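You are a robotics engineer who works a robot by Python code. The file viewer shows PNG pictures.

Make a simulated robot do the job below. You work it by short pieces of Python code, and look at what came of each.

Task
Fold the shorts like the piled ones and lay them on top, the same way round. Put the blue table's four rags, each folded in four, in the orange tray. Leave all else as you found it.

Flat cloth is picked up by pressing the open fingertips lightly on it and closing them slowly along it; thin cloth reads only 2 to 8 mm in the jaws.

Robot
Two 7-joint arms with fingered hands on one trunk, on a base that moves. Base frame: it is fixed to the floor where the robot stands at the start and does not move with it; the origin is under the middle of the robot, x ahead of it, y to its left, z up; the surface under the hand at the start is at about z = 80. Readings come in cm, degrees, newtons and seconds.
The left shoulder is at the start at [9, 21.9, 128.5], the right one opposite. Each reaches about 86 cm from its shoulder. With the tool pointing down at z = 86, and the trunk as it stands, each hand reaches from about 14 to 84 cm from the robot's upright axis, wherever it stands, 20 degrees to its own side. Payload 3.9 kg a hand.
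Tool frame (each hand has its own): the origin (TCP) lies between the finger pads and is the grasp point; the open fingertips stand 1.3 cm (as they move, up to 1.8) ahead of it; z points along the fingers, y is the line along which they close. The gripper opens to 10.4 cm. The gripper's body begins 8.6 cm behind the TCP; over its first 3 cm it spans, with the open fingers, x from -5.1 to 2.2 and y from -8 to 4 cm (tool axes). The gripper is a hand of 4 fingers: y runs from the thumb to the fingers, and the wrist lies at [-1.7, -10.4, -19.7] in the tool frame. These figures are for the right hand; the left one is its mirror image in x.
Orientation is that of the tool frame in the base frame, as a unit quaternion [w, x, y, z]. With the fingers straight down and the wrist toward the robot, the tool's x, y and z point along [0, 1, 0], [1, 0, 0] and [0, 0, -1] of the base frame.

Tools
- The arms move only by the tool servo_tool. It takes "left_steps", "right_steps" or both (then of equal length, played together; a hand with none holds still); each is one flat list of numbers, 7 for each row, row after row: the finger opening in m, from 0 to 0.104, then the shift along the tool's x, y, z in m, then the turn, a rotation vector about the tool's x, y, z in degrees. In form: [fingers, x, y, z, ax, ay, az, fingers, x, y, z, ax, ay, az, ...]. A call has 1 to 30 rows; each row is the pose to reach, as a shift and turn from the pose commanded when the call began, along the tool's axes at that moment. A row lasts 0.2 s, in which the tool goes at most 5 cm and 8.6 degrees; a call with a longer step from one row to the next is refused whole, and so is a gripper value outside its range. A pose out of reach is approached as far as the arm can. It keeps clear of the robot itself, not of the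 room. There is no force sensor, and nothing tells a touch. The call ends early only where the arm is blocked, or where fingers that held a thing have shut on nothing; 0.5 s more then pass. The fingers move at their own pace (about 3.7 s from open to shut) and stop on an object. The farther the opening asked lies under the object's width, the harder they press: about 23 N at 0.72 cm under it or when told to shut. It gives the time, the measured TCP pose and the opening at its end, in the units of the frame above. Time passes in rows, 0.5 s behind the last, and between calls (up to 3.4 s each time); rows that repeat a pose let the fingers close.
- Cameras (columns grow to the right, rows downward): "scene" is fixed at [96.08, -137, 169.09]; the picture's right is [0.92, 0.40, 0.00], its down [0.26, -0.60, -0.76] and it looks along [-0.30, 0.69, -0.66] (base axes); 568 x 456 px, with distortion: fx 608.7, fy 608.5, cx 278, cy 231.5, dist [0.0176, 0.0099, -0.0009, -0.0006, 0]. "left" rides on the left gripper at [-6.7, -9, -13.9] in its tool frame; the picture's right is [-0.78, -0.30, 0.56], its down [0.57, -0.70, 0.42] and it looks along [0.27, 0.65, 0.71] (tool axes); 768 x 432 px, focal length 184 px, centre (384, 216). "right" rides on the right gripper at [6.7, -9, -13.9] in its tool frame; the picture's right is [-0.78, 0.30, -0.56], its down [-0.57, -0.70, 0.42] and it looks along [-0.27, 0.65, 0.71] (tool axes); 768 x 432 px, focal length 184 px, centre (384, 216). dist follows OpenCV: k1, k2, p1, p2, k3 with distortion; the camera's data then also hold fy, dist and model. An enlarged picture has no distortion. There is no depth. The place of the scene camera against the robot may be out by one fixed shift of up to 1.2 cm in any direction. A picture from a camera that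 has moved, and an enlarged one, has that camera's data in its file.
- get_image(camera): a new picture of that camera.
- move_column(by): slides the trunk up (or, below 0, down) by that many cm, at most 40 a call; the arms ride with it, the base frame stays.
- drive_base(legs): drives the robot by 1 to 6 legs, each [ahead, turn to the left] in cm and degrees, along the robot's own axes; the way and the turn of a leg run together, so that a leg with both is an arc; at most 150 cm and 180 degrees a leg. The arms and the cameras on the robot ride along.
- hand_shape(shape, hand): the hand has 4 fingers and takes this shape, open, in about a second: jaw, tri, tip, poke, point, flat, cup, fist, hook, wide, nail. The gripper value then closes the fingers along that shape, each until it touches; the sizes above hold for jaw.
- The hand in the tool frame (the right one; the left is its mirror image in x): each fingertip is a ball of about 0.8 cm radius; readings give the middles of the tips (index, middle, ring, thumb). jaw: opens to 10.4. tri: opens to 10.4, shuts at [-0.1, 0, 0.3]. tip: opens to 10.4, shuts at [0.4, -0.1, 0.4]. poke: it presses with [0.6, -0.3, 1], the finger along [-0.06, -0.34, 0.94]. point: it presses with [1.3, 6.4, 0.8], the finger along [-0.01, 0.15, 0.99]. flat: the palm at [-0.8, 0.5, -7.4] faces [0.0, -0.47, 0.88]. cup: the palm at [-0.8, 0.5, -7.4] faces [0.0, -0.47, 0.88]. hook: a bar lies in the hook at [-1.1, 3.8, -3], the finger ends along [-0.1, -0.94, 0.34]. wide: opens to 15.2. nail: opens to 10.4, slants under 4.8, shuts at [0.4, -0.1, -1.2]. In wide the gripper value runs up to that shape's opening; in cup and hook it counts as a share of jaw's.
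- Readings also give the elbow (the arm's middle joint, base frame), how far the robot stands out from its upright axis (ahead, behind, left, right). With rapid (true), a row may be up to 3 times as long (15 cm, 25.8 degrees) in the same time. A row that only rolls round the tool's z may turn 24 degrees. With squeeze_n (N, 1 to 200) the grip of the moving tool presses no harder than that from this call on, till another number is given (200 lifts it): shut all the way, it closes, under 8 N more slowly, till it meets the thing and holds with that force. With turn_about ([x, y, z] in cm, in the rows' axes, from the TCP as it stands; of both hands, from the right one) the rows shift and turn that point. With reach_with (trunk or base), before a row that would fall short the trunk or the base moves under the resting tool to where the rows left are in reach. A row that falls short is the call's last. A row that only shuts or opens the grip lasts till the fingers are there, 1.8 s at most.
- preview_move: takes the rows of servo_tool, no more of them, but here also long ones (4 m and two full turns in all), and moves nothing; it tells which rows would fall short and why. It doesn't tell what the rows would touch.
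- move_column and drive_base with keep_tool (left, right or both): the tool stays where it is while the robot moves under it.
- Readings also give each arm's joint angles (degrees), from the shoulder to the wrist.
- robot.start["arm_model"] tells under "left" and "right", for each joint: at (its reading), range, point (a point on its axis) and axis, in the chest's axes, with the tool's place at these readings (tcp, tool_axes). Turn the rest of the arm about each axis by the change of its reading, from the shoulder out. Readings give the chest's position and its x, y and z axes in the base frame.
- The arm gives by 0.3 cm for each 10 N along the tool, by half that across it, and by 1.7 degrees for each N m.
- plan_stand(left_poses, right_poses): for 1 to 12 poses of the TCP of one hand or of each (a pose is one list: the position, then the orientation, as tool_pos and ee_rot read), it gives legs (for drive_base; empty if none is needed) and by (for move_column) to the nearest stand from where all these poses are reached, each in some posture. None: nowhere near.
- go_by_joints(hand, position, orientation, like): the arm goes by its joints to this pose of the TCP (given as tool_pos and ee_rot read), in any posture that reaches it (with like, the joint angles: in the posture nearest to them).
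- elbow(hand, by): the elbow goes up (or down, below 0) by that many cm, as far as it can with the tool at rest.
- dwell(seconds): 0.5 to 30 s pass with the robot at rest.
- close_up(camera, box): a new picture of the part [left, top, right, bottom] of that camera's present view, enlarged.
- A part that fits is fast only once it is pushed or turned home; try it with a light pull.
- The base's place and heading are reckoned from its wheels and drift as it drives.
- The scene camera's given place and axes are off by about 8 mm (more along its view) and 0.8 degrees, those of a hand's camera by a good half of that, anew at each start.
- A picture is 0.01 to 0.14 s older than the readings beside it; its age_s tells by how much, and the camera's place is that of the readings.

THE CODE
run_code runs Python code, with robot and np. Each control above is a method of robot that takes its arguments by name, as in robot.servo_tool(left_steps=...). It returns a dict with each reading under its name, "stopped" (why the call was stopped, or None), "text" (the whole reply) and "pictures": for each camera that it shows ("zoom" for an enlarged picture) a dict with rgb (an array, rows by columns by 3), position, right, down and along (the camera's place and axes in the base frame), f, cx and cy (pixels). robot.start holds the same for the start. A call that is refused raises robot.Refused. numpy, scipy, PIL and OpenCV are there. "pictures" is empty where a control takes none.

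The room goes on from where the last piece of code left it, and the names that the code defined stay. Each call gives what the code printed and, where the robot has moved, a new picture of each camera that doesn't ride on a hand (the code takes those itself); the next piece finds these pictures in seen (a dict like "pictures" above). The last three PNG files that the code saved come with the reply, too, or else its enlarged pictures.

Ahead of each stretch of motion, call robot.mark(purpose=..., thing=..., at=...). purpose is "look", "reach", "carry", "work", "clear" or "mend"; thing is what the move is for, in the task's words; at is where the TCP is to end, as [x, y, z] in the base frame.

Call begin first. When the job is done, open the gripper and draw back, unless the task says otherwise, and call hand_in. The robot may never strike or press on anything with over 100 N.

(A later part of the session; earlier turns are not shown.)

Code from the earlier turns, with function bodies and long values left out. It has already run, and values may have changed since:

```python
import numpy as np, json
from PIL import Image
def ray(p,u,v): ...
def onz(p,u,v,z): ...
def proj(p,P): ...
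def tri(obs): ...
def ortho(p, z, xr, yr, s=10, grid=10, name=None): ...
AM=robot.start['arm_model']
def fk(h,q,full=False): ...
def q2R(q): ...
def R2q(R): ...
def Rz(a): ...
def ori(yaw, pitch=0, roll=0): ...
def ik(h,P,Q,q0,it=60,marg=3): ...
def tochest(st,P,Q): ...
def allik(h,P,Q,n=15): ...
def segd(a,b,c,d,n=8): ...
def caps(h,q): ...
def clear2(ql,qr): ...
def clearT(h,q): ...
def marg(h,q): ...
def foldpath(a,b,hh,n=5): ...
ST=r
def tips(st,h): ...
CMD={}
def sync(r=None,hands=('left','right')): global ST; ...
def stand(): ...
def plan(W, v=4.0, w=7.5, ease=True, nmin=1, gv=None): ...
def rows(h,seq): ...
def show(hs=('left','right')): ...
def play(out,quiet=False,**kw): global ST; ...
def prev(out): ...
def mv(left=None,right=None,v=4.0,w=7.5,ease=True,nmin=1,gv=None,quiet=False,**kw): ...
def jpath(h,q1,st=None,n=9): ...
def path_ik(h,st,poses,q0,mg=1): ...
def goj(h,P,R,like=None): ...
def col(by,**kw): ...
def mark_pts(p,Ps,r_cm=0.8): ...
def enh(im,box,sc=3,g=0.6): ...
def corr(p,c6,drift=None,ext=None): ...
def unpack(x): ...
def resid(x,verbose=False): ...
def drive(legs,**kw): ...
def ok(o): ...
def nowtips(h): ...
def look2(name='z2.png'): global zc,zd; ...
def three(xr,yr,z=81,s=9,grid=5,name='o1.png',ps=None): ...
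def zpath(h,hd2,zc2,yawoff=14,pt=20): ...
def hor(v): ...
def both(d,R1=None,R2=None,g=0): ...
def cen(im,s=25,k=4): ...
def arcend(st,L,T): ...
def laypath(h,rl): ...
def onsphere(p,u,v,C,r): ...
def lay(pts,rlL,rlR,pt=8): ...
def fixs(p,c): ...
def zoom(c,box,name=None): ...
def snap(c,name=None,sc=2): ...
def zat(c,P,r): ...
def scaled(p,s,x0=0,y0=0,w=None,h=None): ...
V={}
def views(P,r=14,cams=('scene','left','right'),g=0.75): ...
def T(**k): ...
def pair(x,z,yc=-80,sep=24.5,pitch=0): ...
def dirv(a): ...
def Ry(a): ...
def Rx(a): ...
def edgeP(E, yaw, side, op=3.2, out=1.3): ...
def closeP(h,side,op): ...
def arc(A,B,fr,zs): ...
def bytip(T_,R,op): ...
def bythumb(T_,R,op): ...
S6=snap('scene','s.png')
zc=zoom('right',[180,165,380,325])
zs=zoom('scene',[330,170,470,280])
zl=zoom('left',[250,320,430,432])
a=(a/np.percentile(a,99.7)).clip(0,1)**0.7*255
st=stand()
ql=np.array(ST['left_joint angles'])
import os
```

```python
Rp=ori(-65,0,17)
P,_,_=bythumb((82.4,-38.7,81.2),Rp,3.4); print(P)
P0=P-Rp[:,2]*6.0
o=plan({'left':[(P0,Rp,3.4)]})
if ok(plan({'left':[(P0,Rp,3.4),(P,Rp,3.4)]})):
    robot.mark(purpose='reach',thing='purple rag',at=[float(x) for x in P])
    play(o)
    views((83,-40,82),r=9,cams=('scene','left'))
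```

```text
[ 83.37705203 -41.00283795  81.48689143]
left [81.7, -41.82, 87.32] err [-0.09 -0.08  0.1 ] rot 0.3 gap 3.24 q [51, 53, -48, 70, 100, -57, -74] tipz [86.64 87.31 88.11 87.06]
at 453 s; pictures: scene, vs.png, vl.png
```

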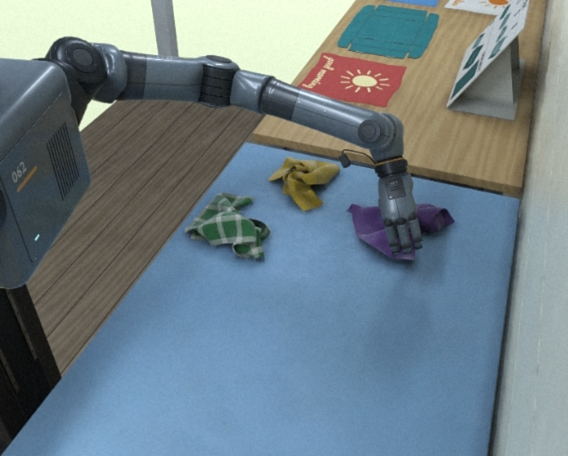

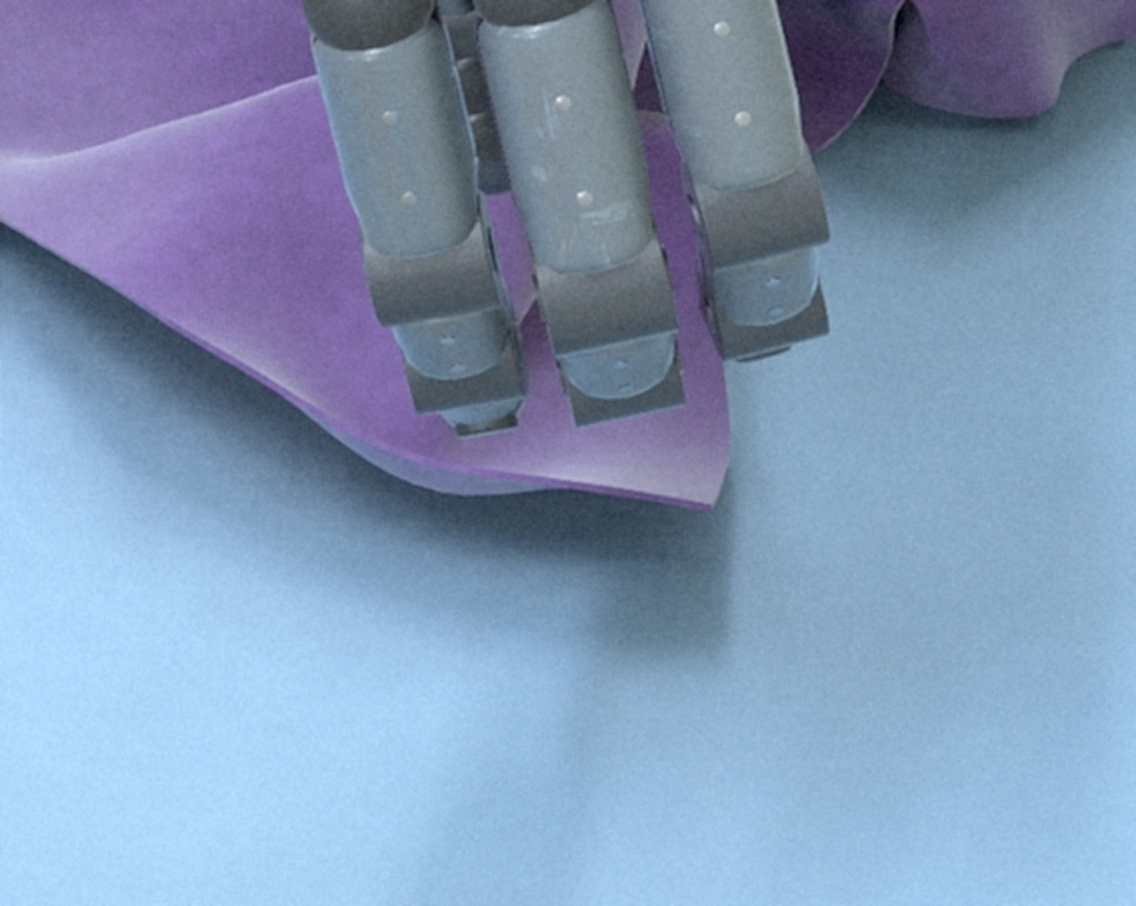

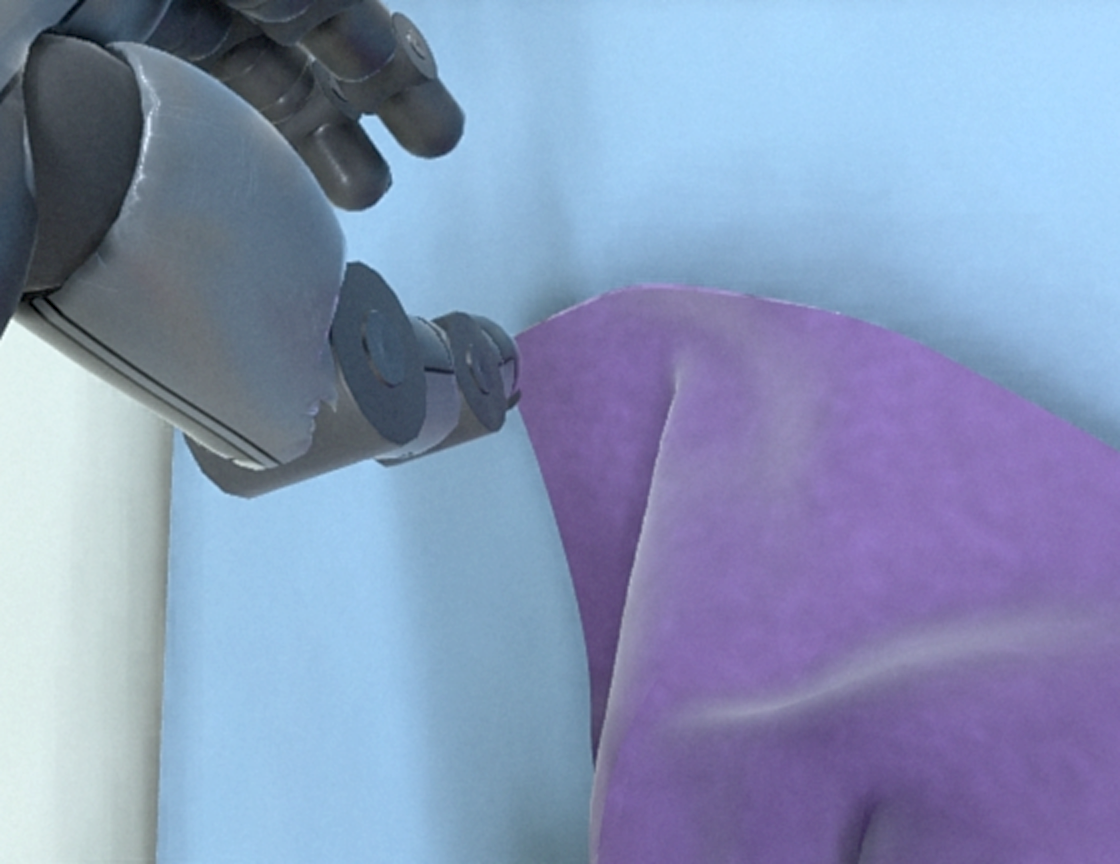

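```python
print(tri([(V['s'],713,507),(zl,433,103)]))
T(s=(713,507),l=(503,346))
three((76,90),(-47,-33),z=82.2,s=30,grid=2,ps=[V['s'],V['l'],zl])
print(tips(ST,'left'))
```

```text
(array([ 85.40984397, -40.44816859,  81.73857685]), [0.14799740754093985, 0.1479974075409409])
[ 85.3 -40.5  81.7] [0.22 0.22]
[[ 82.00226897 -44.42818879  86.63986418]
 [ 83.70148452 -43.55785852  87.30963409]
 [ 85.49223791 -42.73268863  88.11387097]
 [ 80.76658387 -39.50888292  87.05832816]]
at 453 s; pictures: o1.png
```

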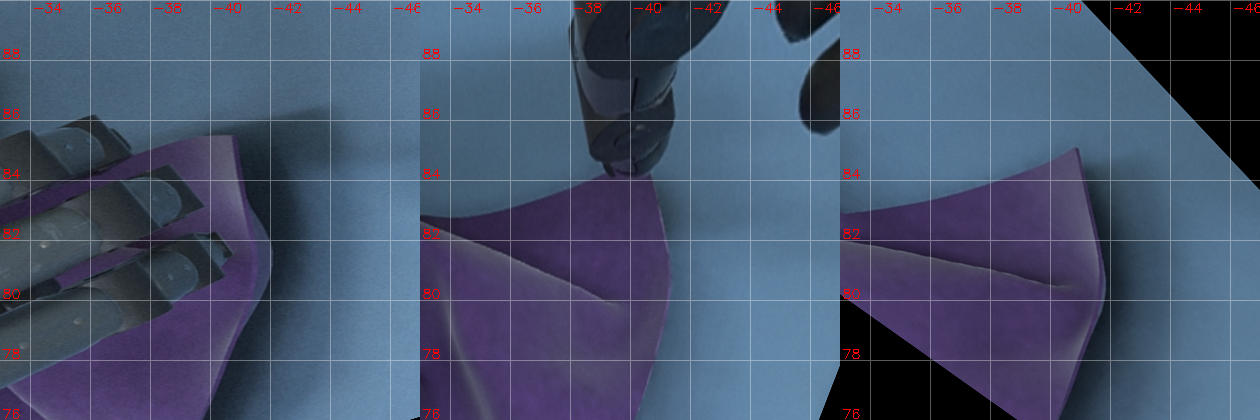

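```python
P,_,_=bythumb((82.6,-38.6,81.15),Rp,3.4)
mv(left=[(P,Rp,3.4)],v=2.0)
mv(left=closeP('left',1,3.4),v=0.25,gv=0.4,ease=False)
robot.mark(purpose='work',thing='purple rag',at=[72,-66,125])
mv(left=[(CMD['left'][0]+np.array([-1,-1.5,6]),None,0)],v=2.0)
views(CMD['left'][0],r=8,cams=('scene','left'))
```

```text
left [83.49, -41.08, 81.66] err [-0.09 -0.18  0.22] rot 0.3 gap 3.24 q [53, 42, -47, 51, 100, -57, -86] tipz [80.96 81.65 82.45 81.4 ]
left [82.87, -39.62, 81.59] err [-0.07 -0.08  0.15] rot 0.2 gap 0.92 q [52, 43, -46, 50, 101, -58, -88] tipz [80.96 81.66 82.47 81.48]
left [81.8, -41.07, 87.51] err [-0.14 -0.03  0.07] rot 0.2 gap 0.36 q [51, 53, -47, 68, 100, -58, -76] tipz [86.92 87.55 88.27 87.53]
at 459 s; pictures: scene, vs.png, vl.png
```

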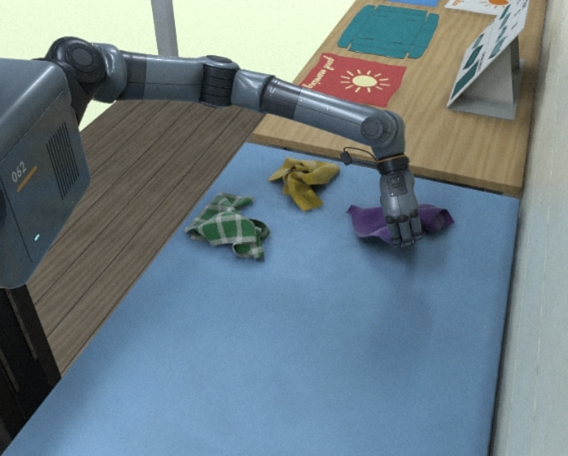

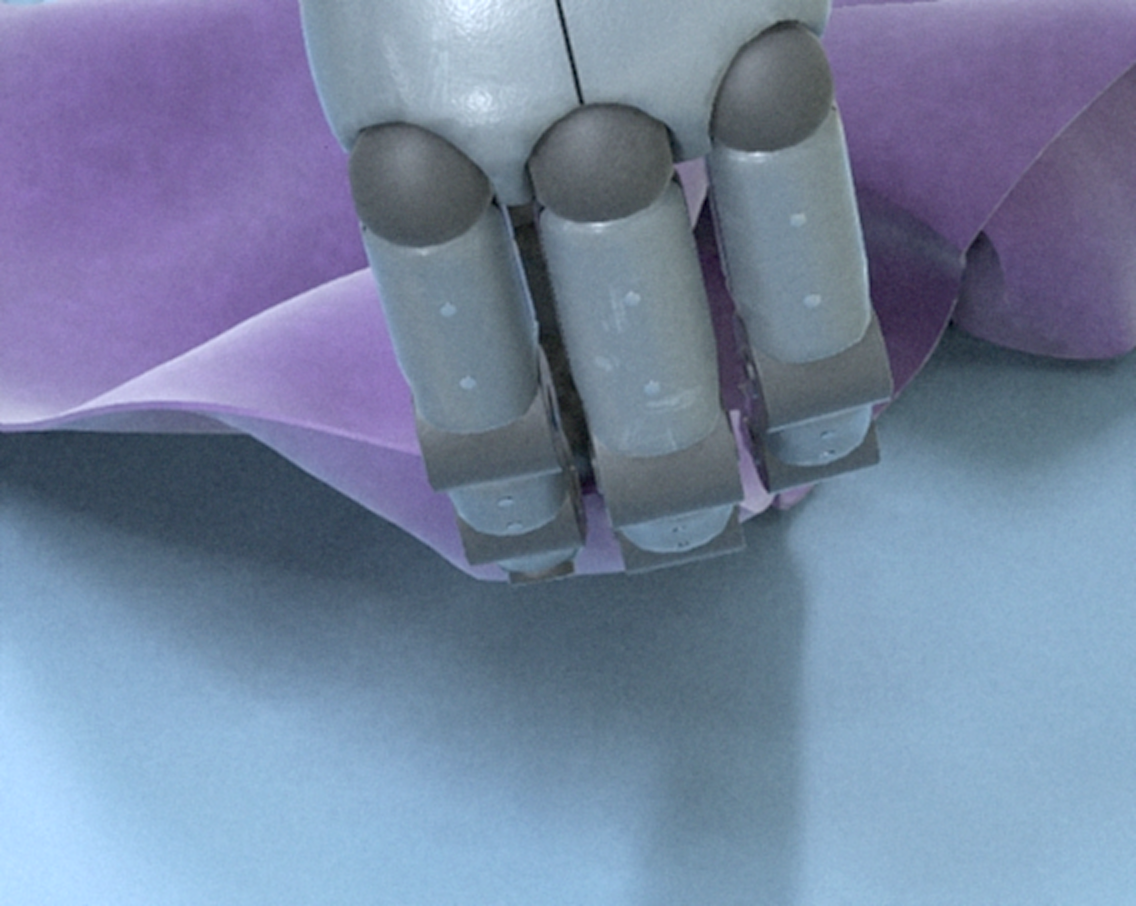

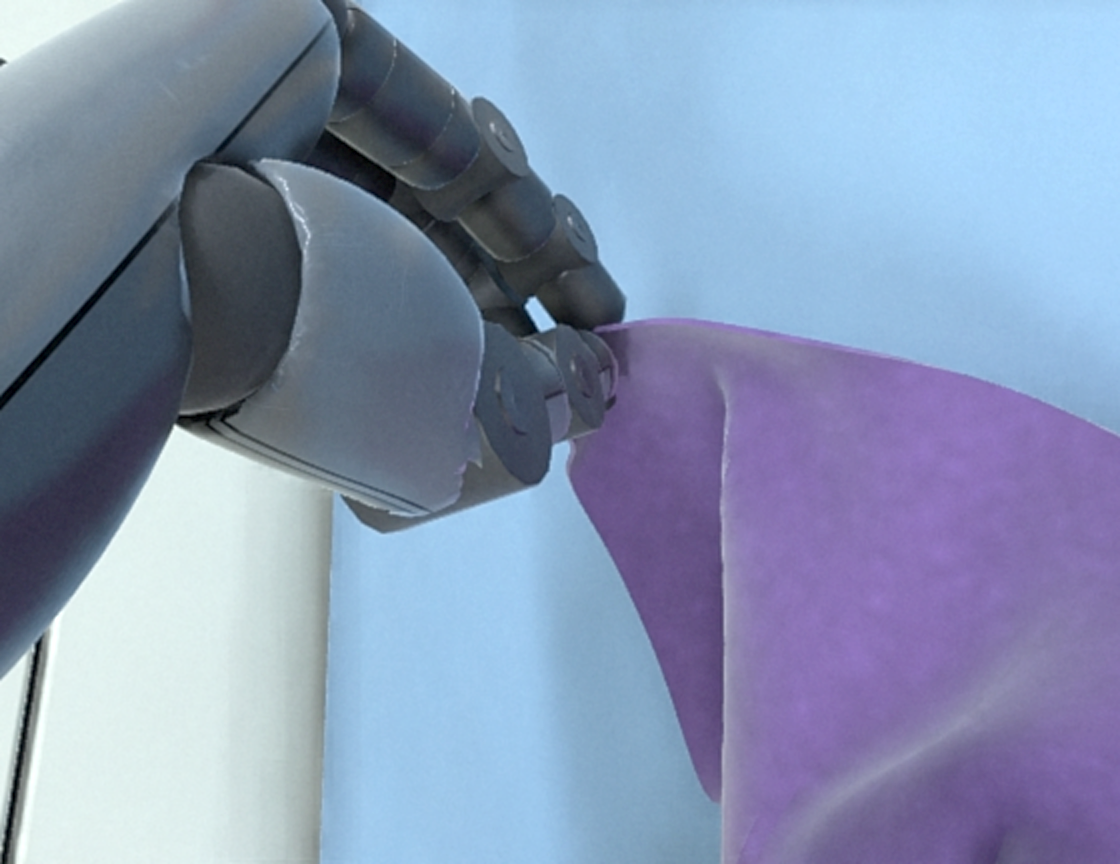

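```python
WL=[((78,-48,108),ori(-40,5,14),0),((72,-62,124),ori(-12,10,10),0)]
WR=[((79,-120,99),ori(-10,4,35),5),((70,-88,98),ori(0,5,70),6)]
o=plan({'left':WL,'right':WR},v=3.6)
print(len(o['left']))
if ok(o):
    robot.mark(purpose='work',thing='purple rag',at=[72,-62,124])
    play(o); robot.dwell(seconds=0.8)
    views((72,-65,103),r=24,cams=('scene','right','left'))
```

```text
20
left [71.82, -62.03, 124.08] err [-0.18 -0.03  0.08] rot 0.3 gap 0.04 q [78, 71, -44, 128, 72, -81, 45] tipz [123.76 124.12 124.59 124.17]
right [69.99, -87.95, 98.0] err [-0.01  0.05  0.  ] rot 0.2 gap 5.96 q [103, 91, -147, 144, 119, 46, 34] tipz [99.23 97.17 95.22 97.57]
at 467 s; pictures: scene, vs.png, vr.png, vl.png
```

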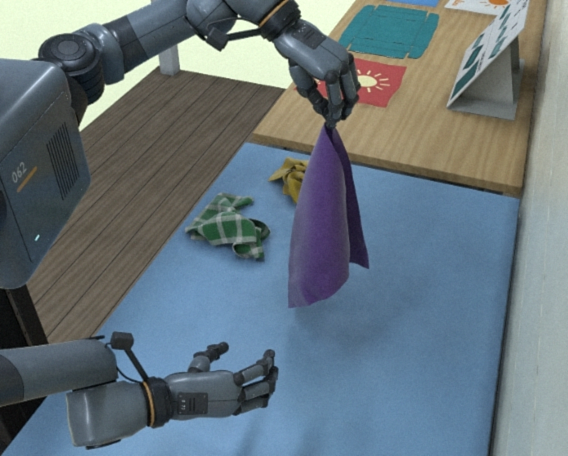

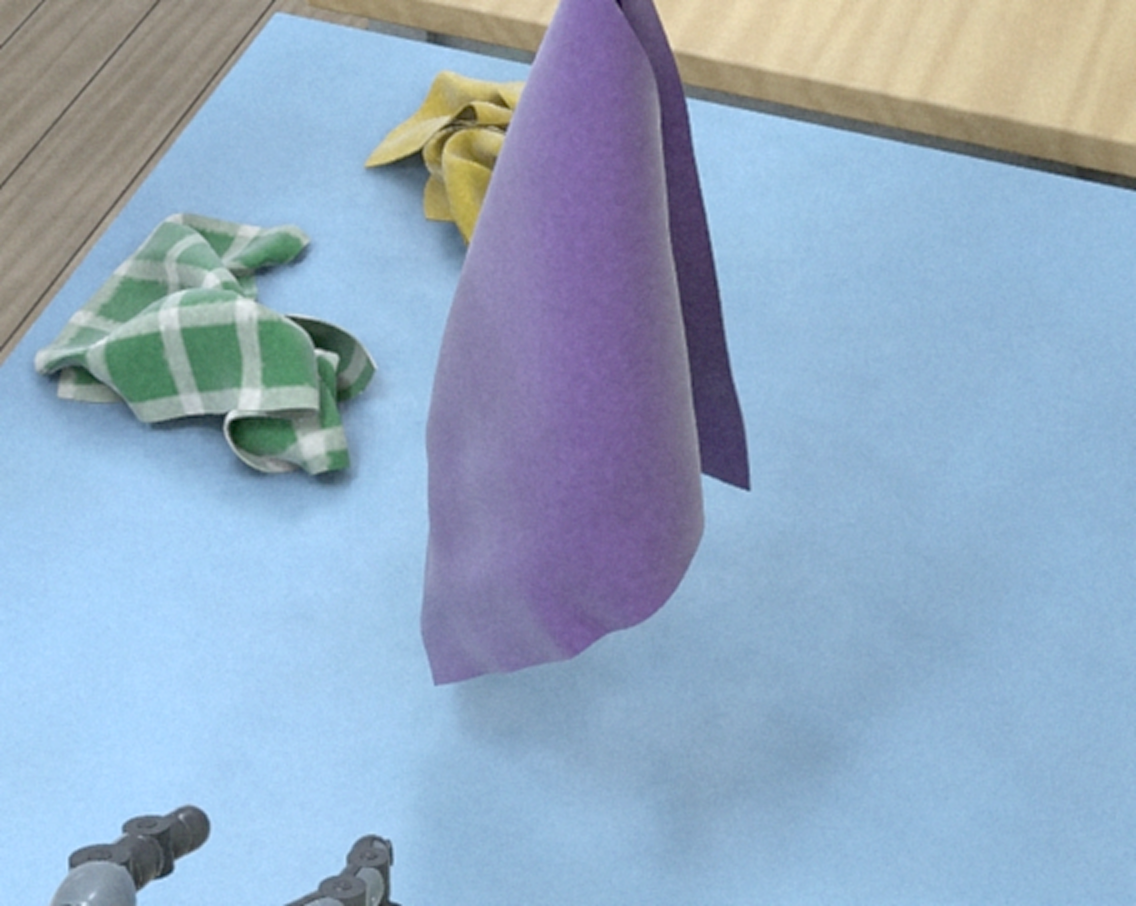

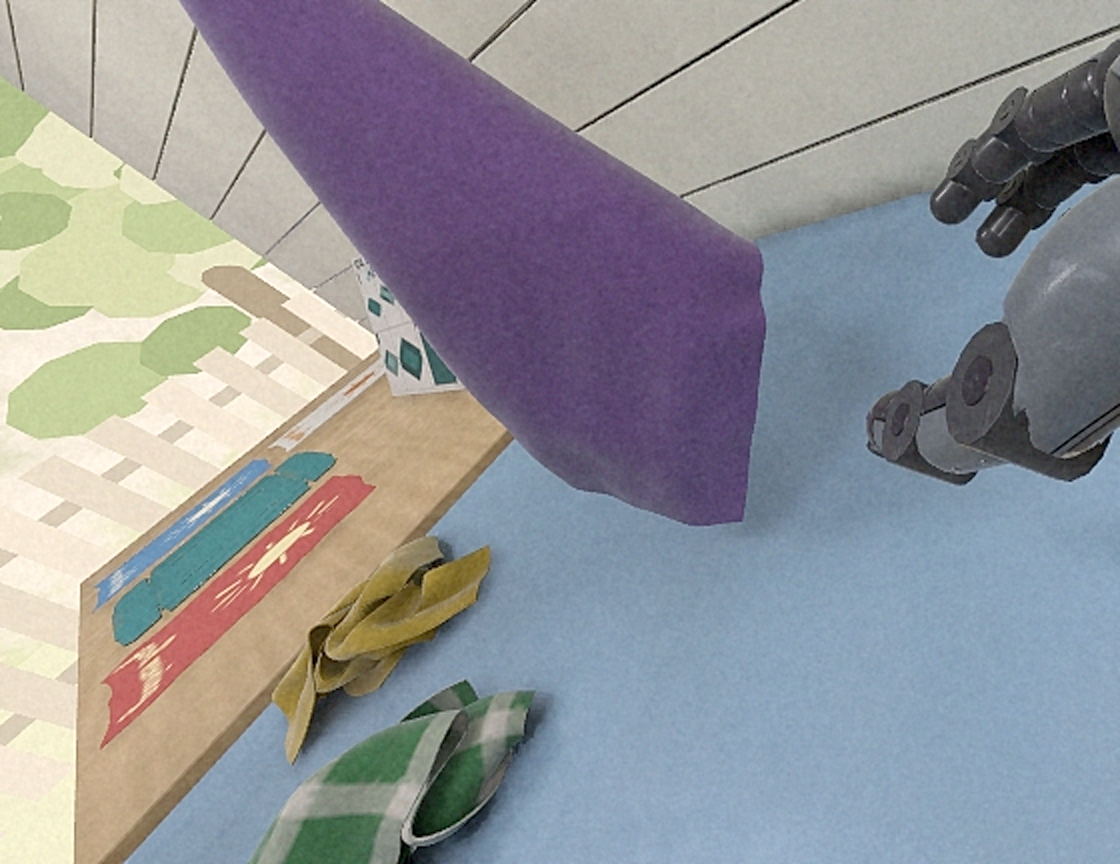

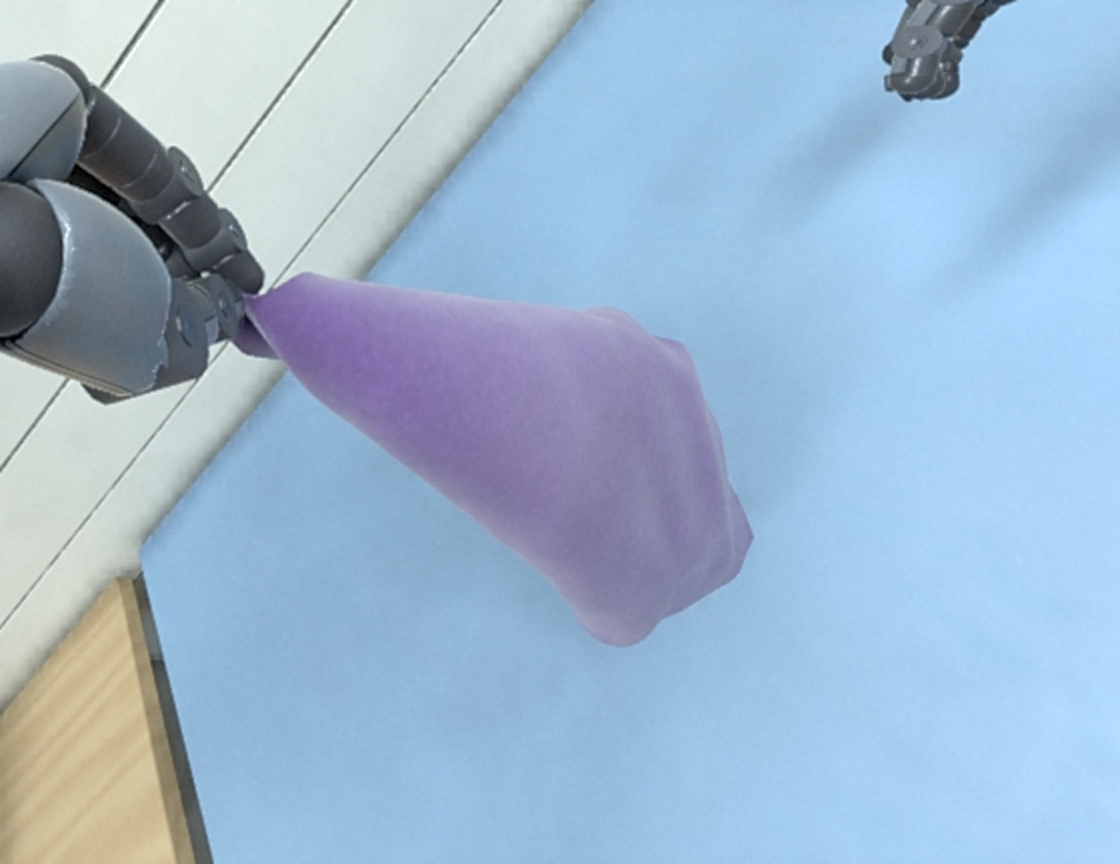

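```python
ql=np.array(ST['left_joint angles']); qr=np.array(ST['right_joint angles']); st=stand()
print(AM['left']['range'],AM['right']['range'],ST['right_elbow'],ST['left_elbow'])
for yaw in (-60,-80,-100,-120):
  for roll in (20,40,60):
    q,e=ik('left',*tochest(st,np.array((74,-62,124.)),ori(yaw,10,roll)),ql); print(yaw,roll,q.round(),round(e,1))
views((72,-62,122),r=7,cams=('scene','left'))
R6=snap('right','r.png')
```

```text
[[-66.0, 170.0], [-23.0, 147.0], [-147.0, 147.0], [2.0, 144.0], [-164.0, 164.0], [-115.0, 115.0], [-172.0, 172.0]] [[-66.0, 170.0], [-23.0, 147.0], [-147.0, 147.0], [2.0, 144.0], [-164.0, 164.0], [-115.0, 115.0], [-172.0, 172.0]] [53.3, -126.69, 130.79] [37.09, -36.5, 127.11]
-60 20 [ 71.  71. -35. 116.  99. -65. -16.] 0.0
-60 40 [ 68.  79. -40. 131.  76. -53.  -8.] 0.0
-60 60 [ 65.  82. -48. 140.  39. -48.   6.] 0.0
-80 20 [ 70.  65. -30. 105. 114. -74. -42.] 0.0
-80 40 [ 63.  77. -31. 122. 104. -52. -43.] 0.0
-80 60 [ 61.  91. -42. 136.  76. -25. -31.] 0.0
-100 20 [ 73.  56. -29.  91. 123. -88. -62.] 0.0
-100 40 [ 61.  67. -23. 108. 121. -68. -70.] 0.0
-100 60 [ 50.  79. -21. 121. 124. -42. -83.] 0.0
-120 20 [  79.   48.  -30.   75.  129. -105.  -78.] 0.0
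-120 40 [ 66.  56. -21.  91. 129. -88. -87.] 0.0
-120 60 [  51.   60.  -13.  104.  131.  -71. -100.] 0.0
at 469 s; pictures: vs.png, vl.png, r.png
```

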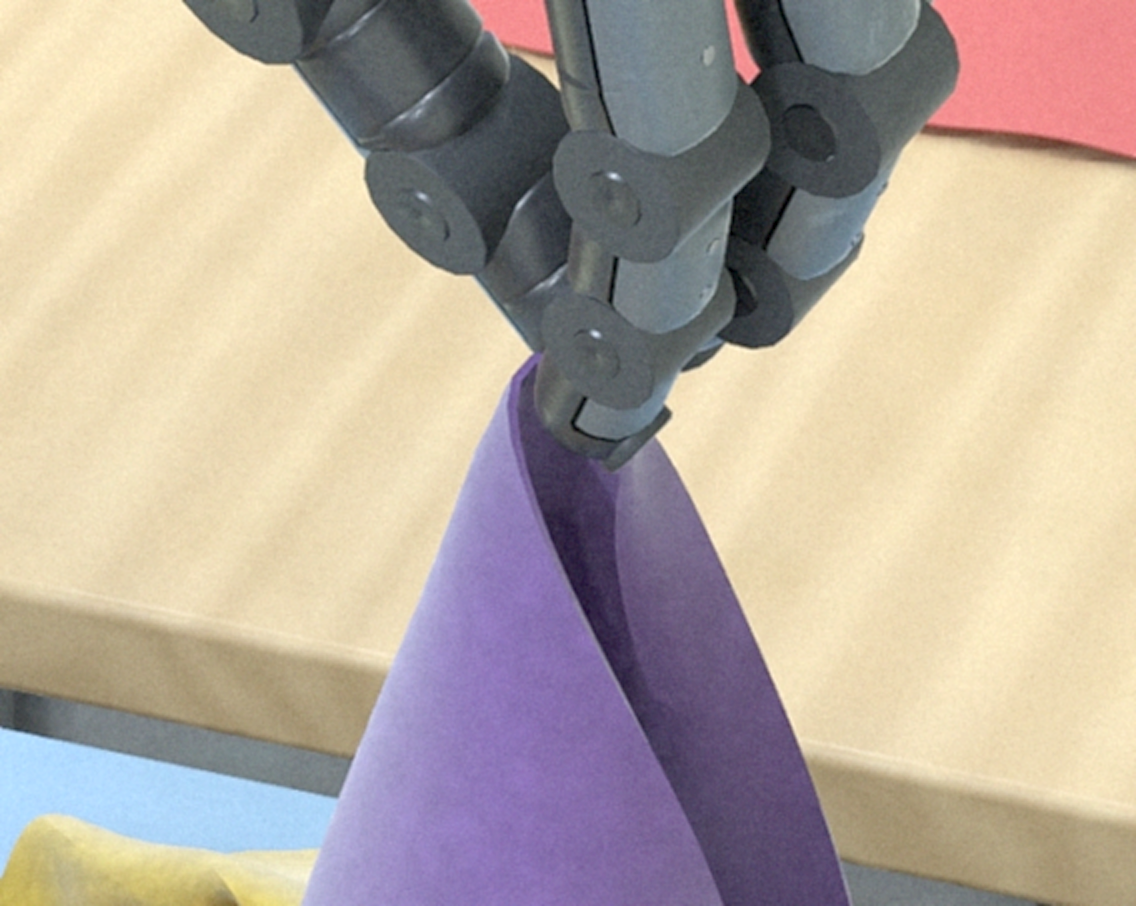

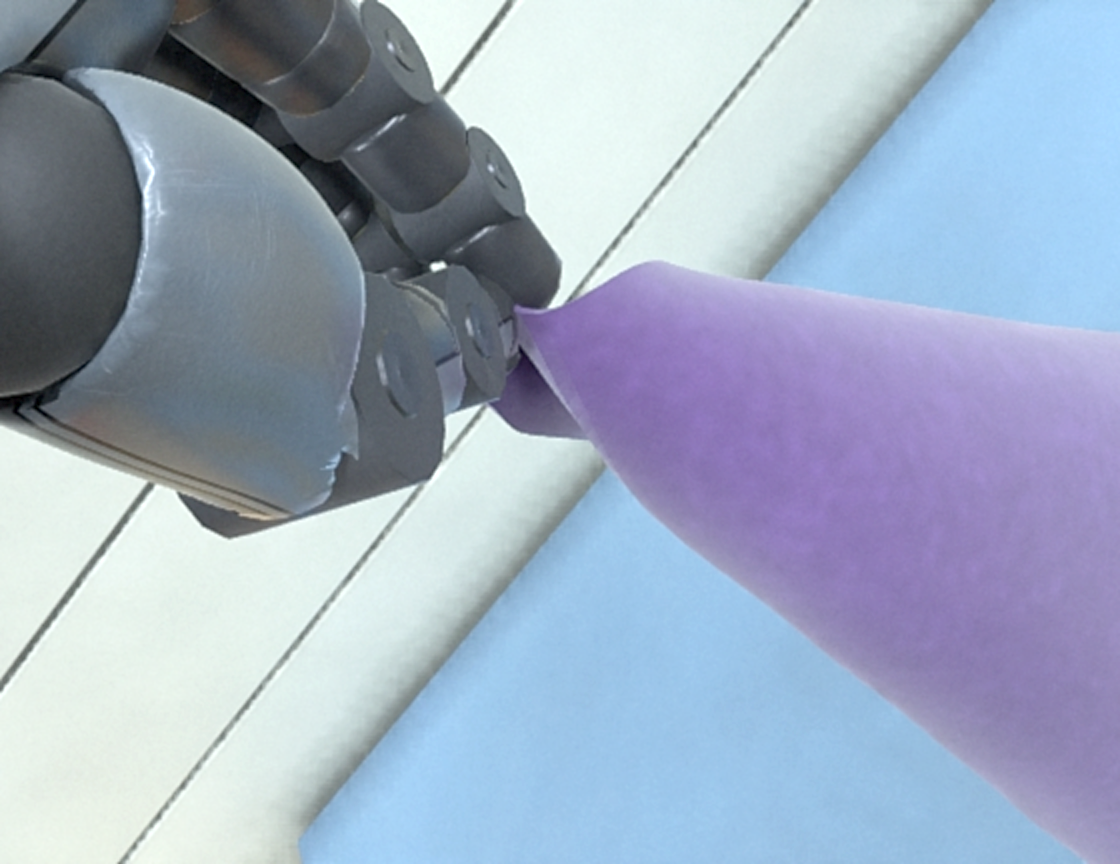

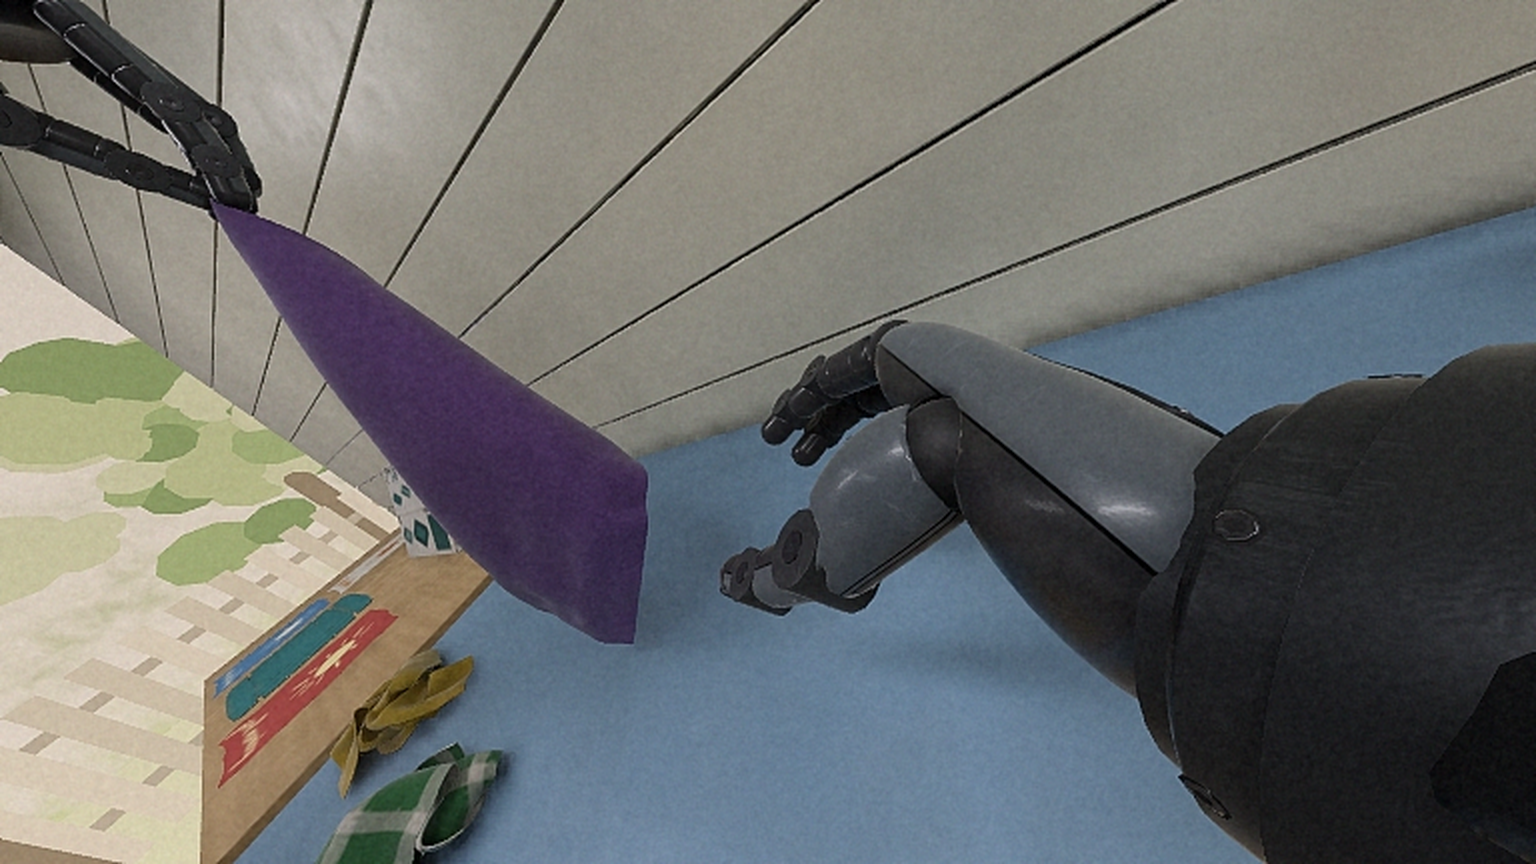

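```python
o=plan({'left':[((74,-63,124),ori(-100,0,50),0)]},w=6.5)
if ok(o):
    robot.mark(purpose='work',thing='purple rag',at=[74,-63,124])
    play(o); robot.dwell(seconds=0.8)
    views((74,-65,101),r=21,cams=('scene','right','left'))
```

```text
left [73.78, -63.01, 124.12] err [-0.22 -0.01  0.12] rot 0.2 gap 0.04 q [60, 72, -25, 118, 113, -59, -72] tipz [123.47 124.7  126.35 124.33]
at 476 s; pictures: scene, vs.png, vr.png, vl.png
```

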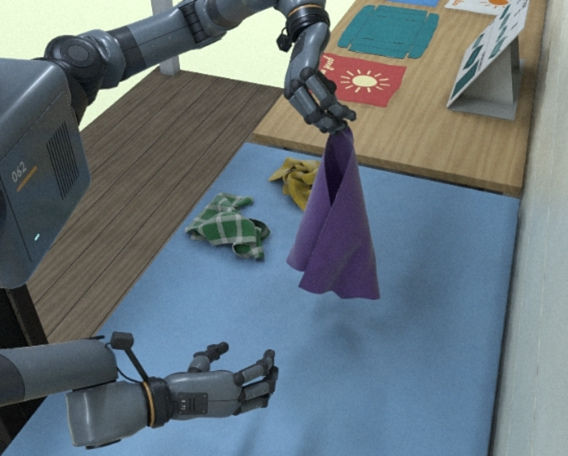

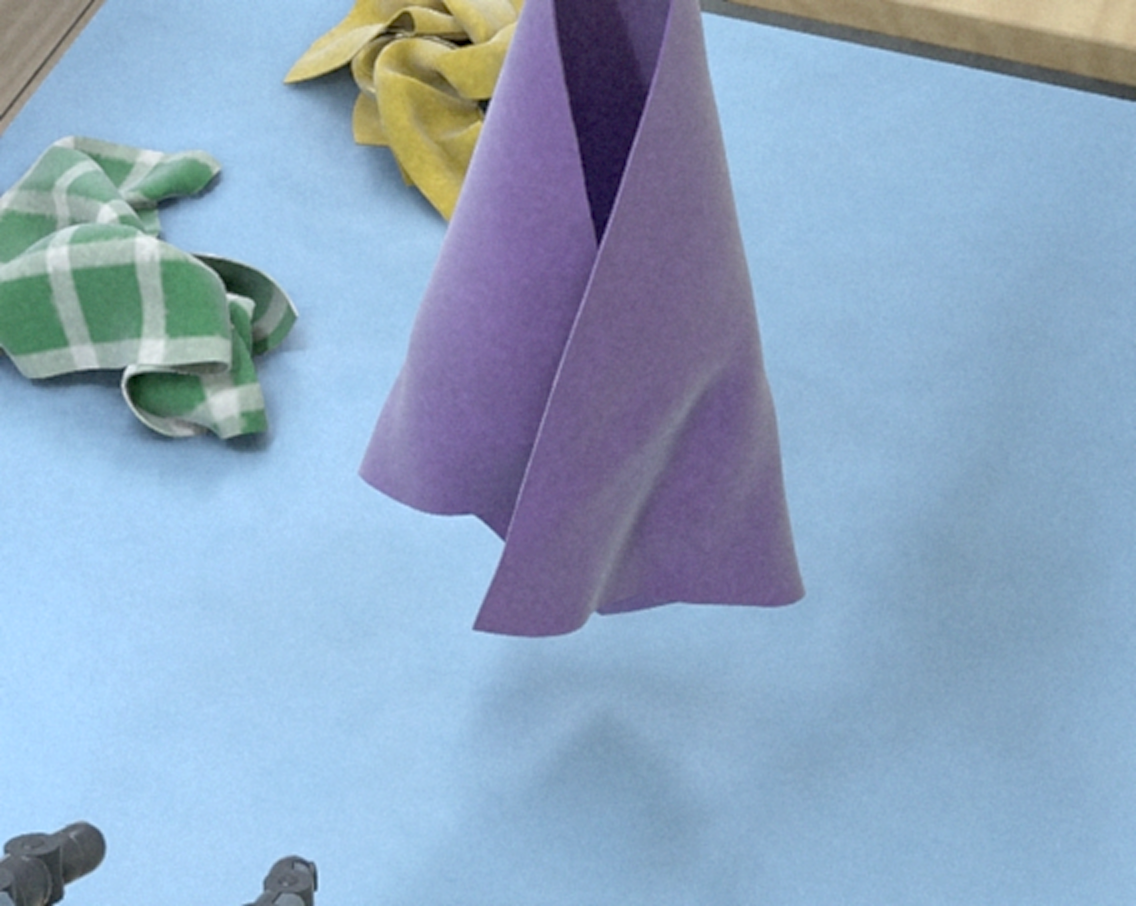

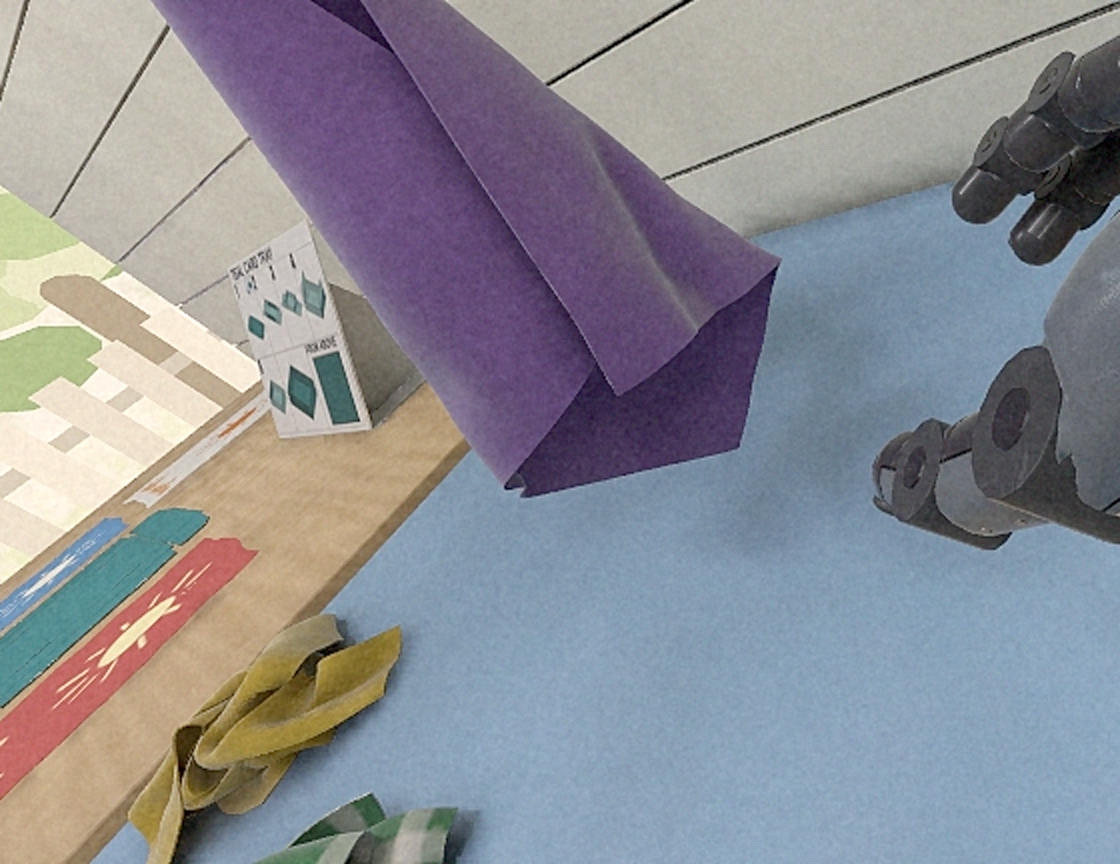

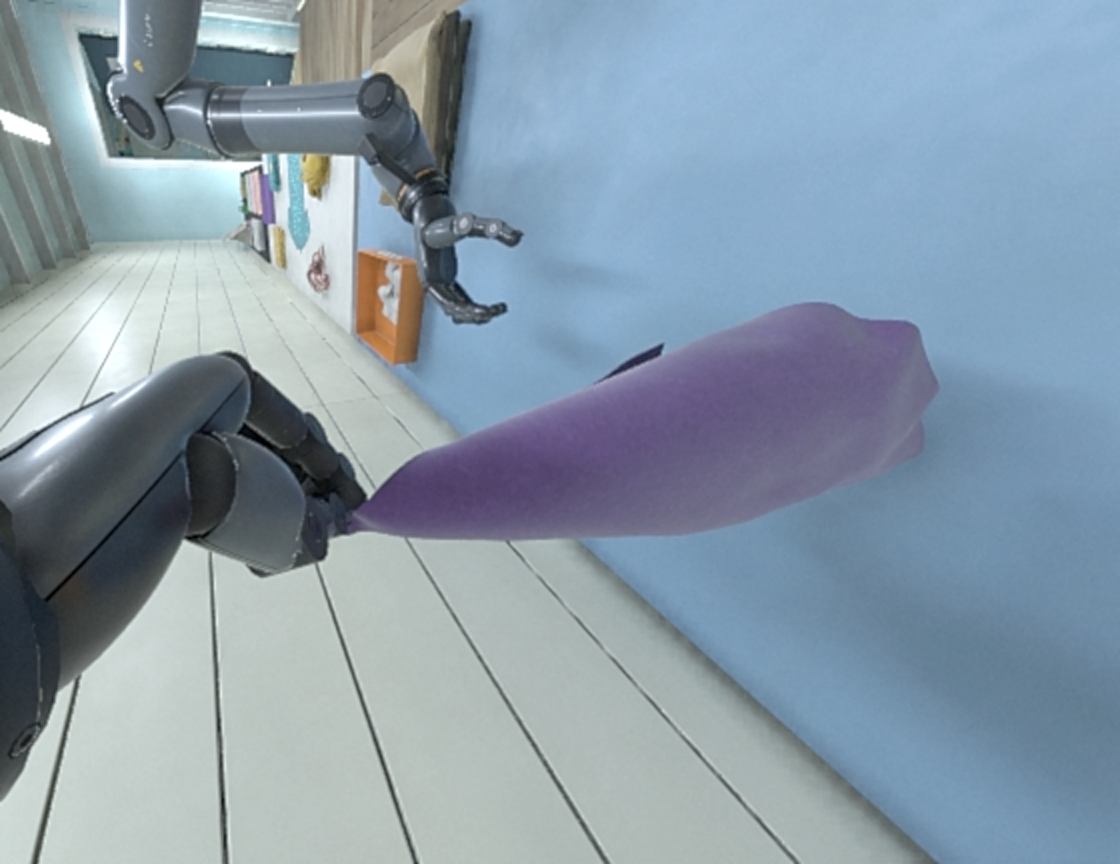

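```python
C0=T(s=(474,630),r=(620,397),l=(663,344))
C1=T(s=(597,610),r=(698,328))
C2=T(s=(803,597),r=(779,260))
C3=T(s=(600,248),r=(391,50))
print(np.linalg.norm(C0-CMD['left'][0]))
views(C0,r=7,cams=('scene','right'))
```

```text
[ 71.5 -70.   95.4] [2.21 2.02 0.44]
[ 76.3 -66.6  93.9] [0.9 0.9]
[ 83.7 -62.9  92.2] [0.46 0.46]
[ 75.3 -66.9 110.8] [0.77 0.77]
29.59460844937571
at 478 s; pictures: vs.png, vr.png
```

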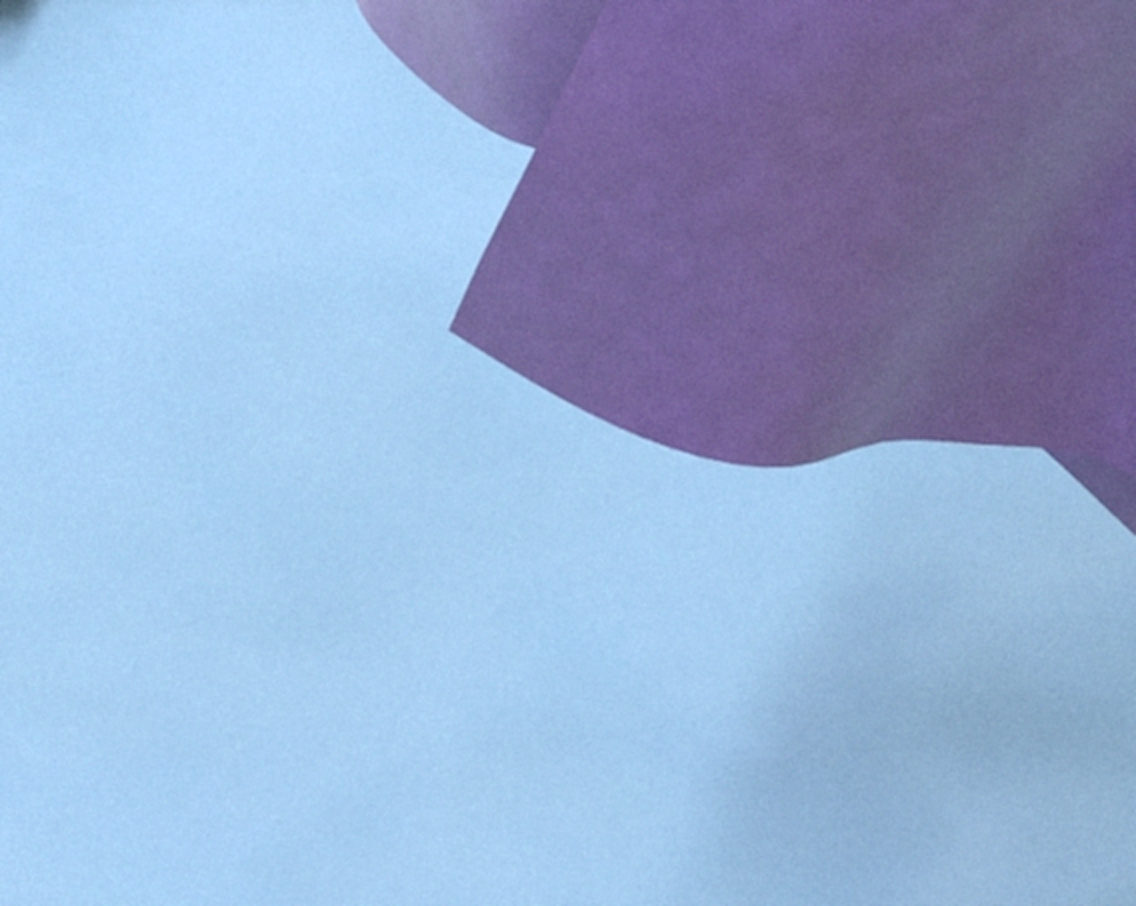

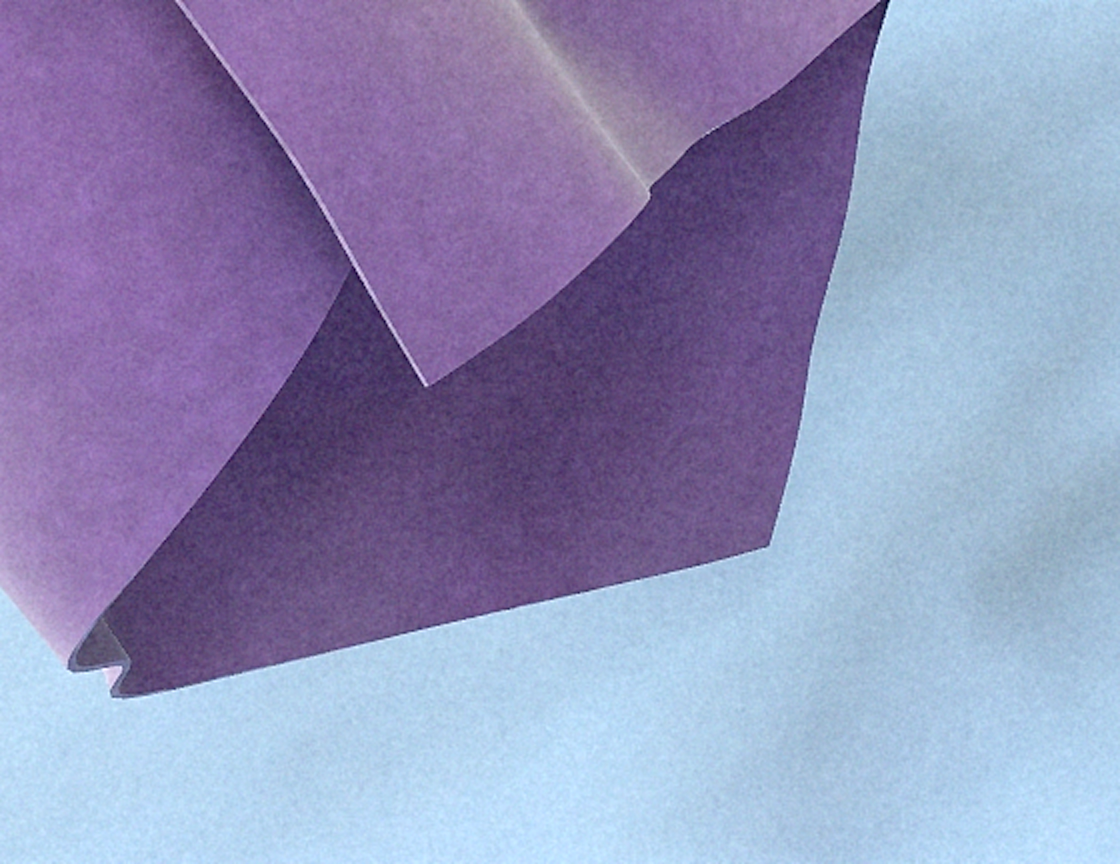

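```python
robot.dwell(seconds=3)
views((73,-68,96),r=9,cams=('scene','right'))
qr=np.array(ST['right_joint angles'])
for P,R in [((66,-74,98),ori(-55,0,72)),((72.5,-69,96),ori(-55,0,72)),((78,-92,112),ori(10,0,-5))]:
    for q0 in (qr,[5,50,30,70,50,-65,-20]):
        q,e=ik('right',*tochest(st,np.array(P,float),R),q0); print(P,q.round(),round(e,2))
```

```text
(66, -74, 98) [  4.  17. -56. 134. 119.  94. -43.] 0.02
(66, -74, 98) [-28.  -9. -52. 112. -92. -58. 149.] 0.02
(72.5, -69, 96) [ 15.  11. -51. 117. 127.  90. -38.] 0.02
(72.5, -69, 96) [ -9. -13. -45.  96. -84. -62. 151.] 0.02
(78, -92, 112) [ 129.   90. -120.  137.   72.  -65.   78.] 0.02
(78, -92, 112) [  42.   61.  -23.  134.   51. -107.   60.] 0.02
at 481 s; pictures: scene, vs.png, vr.png
```

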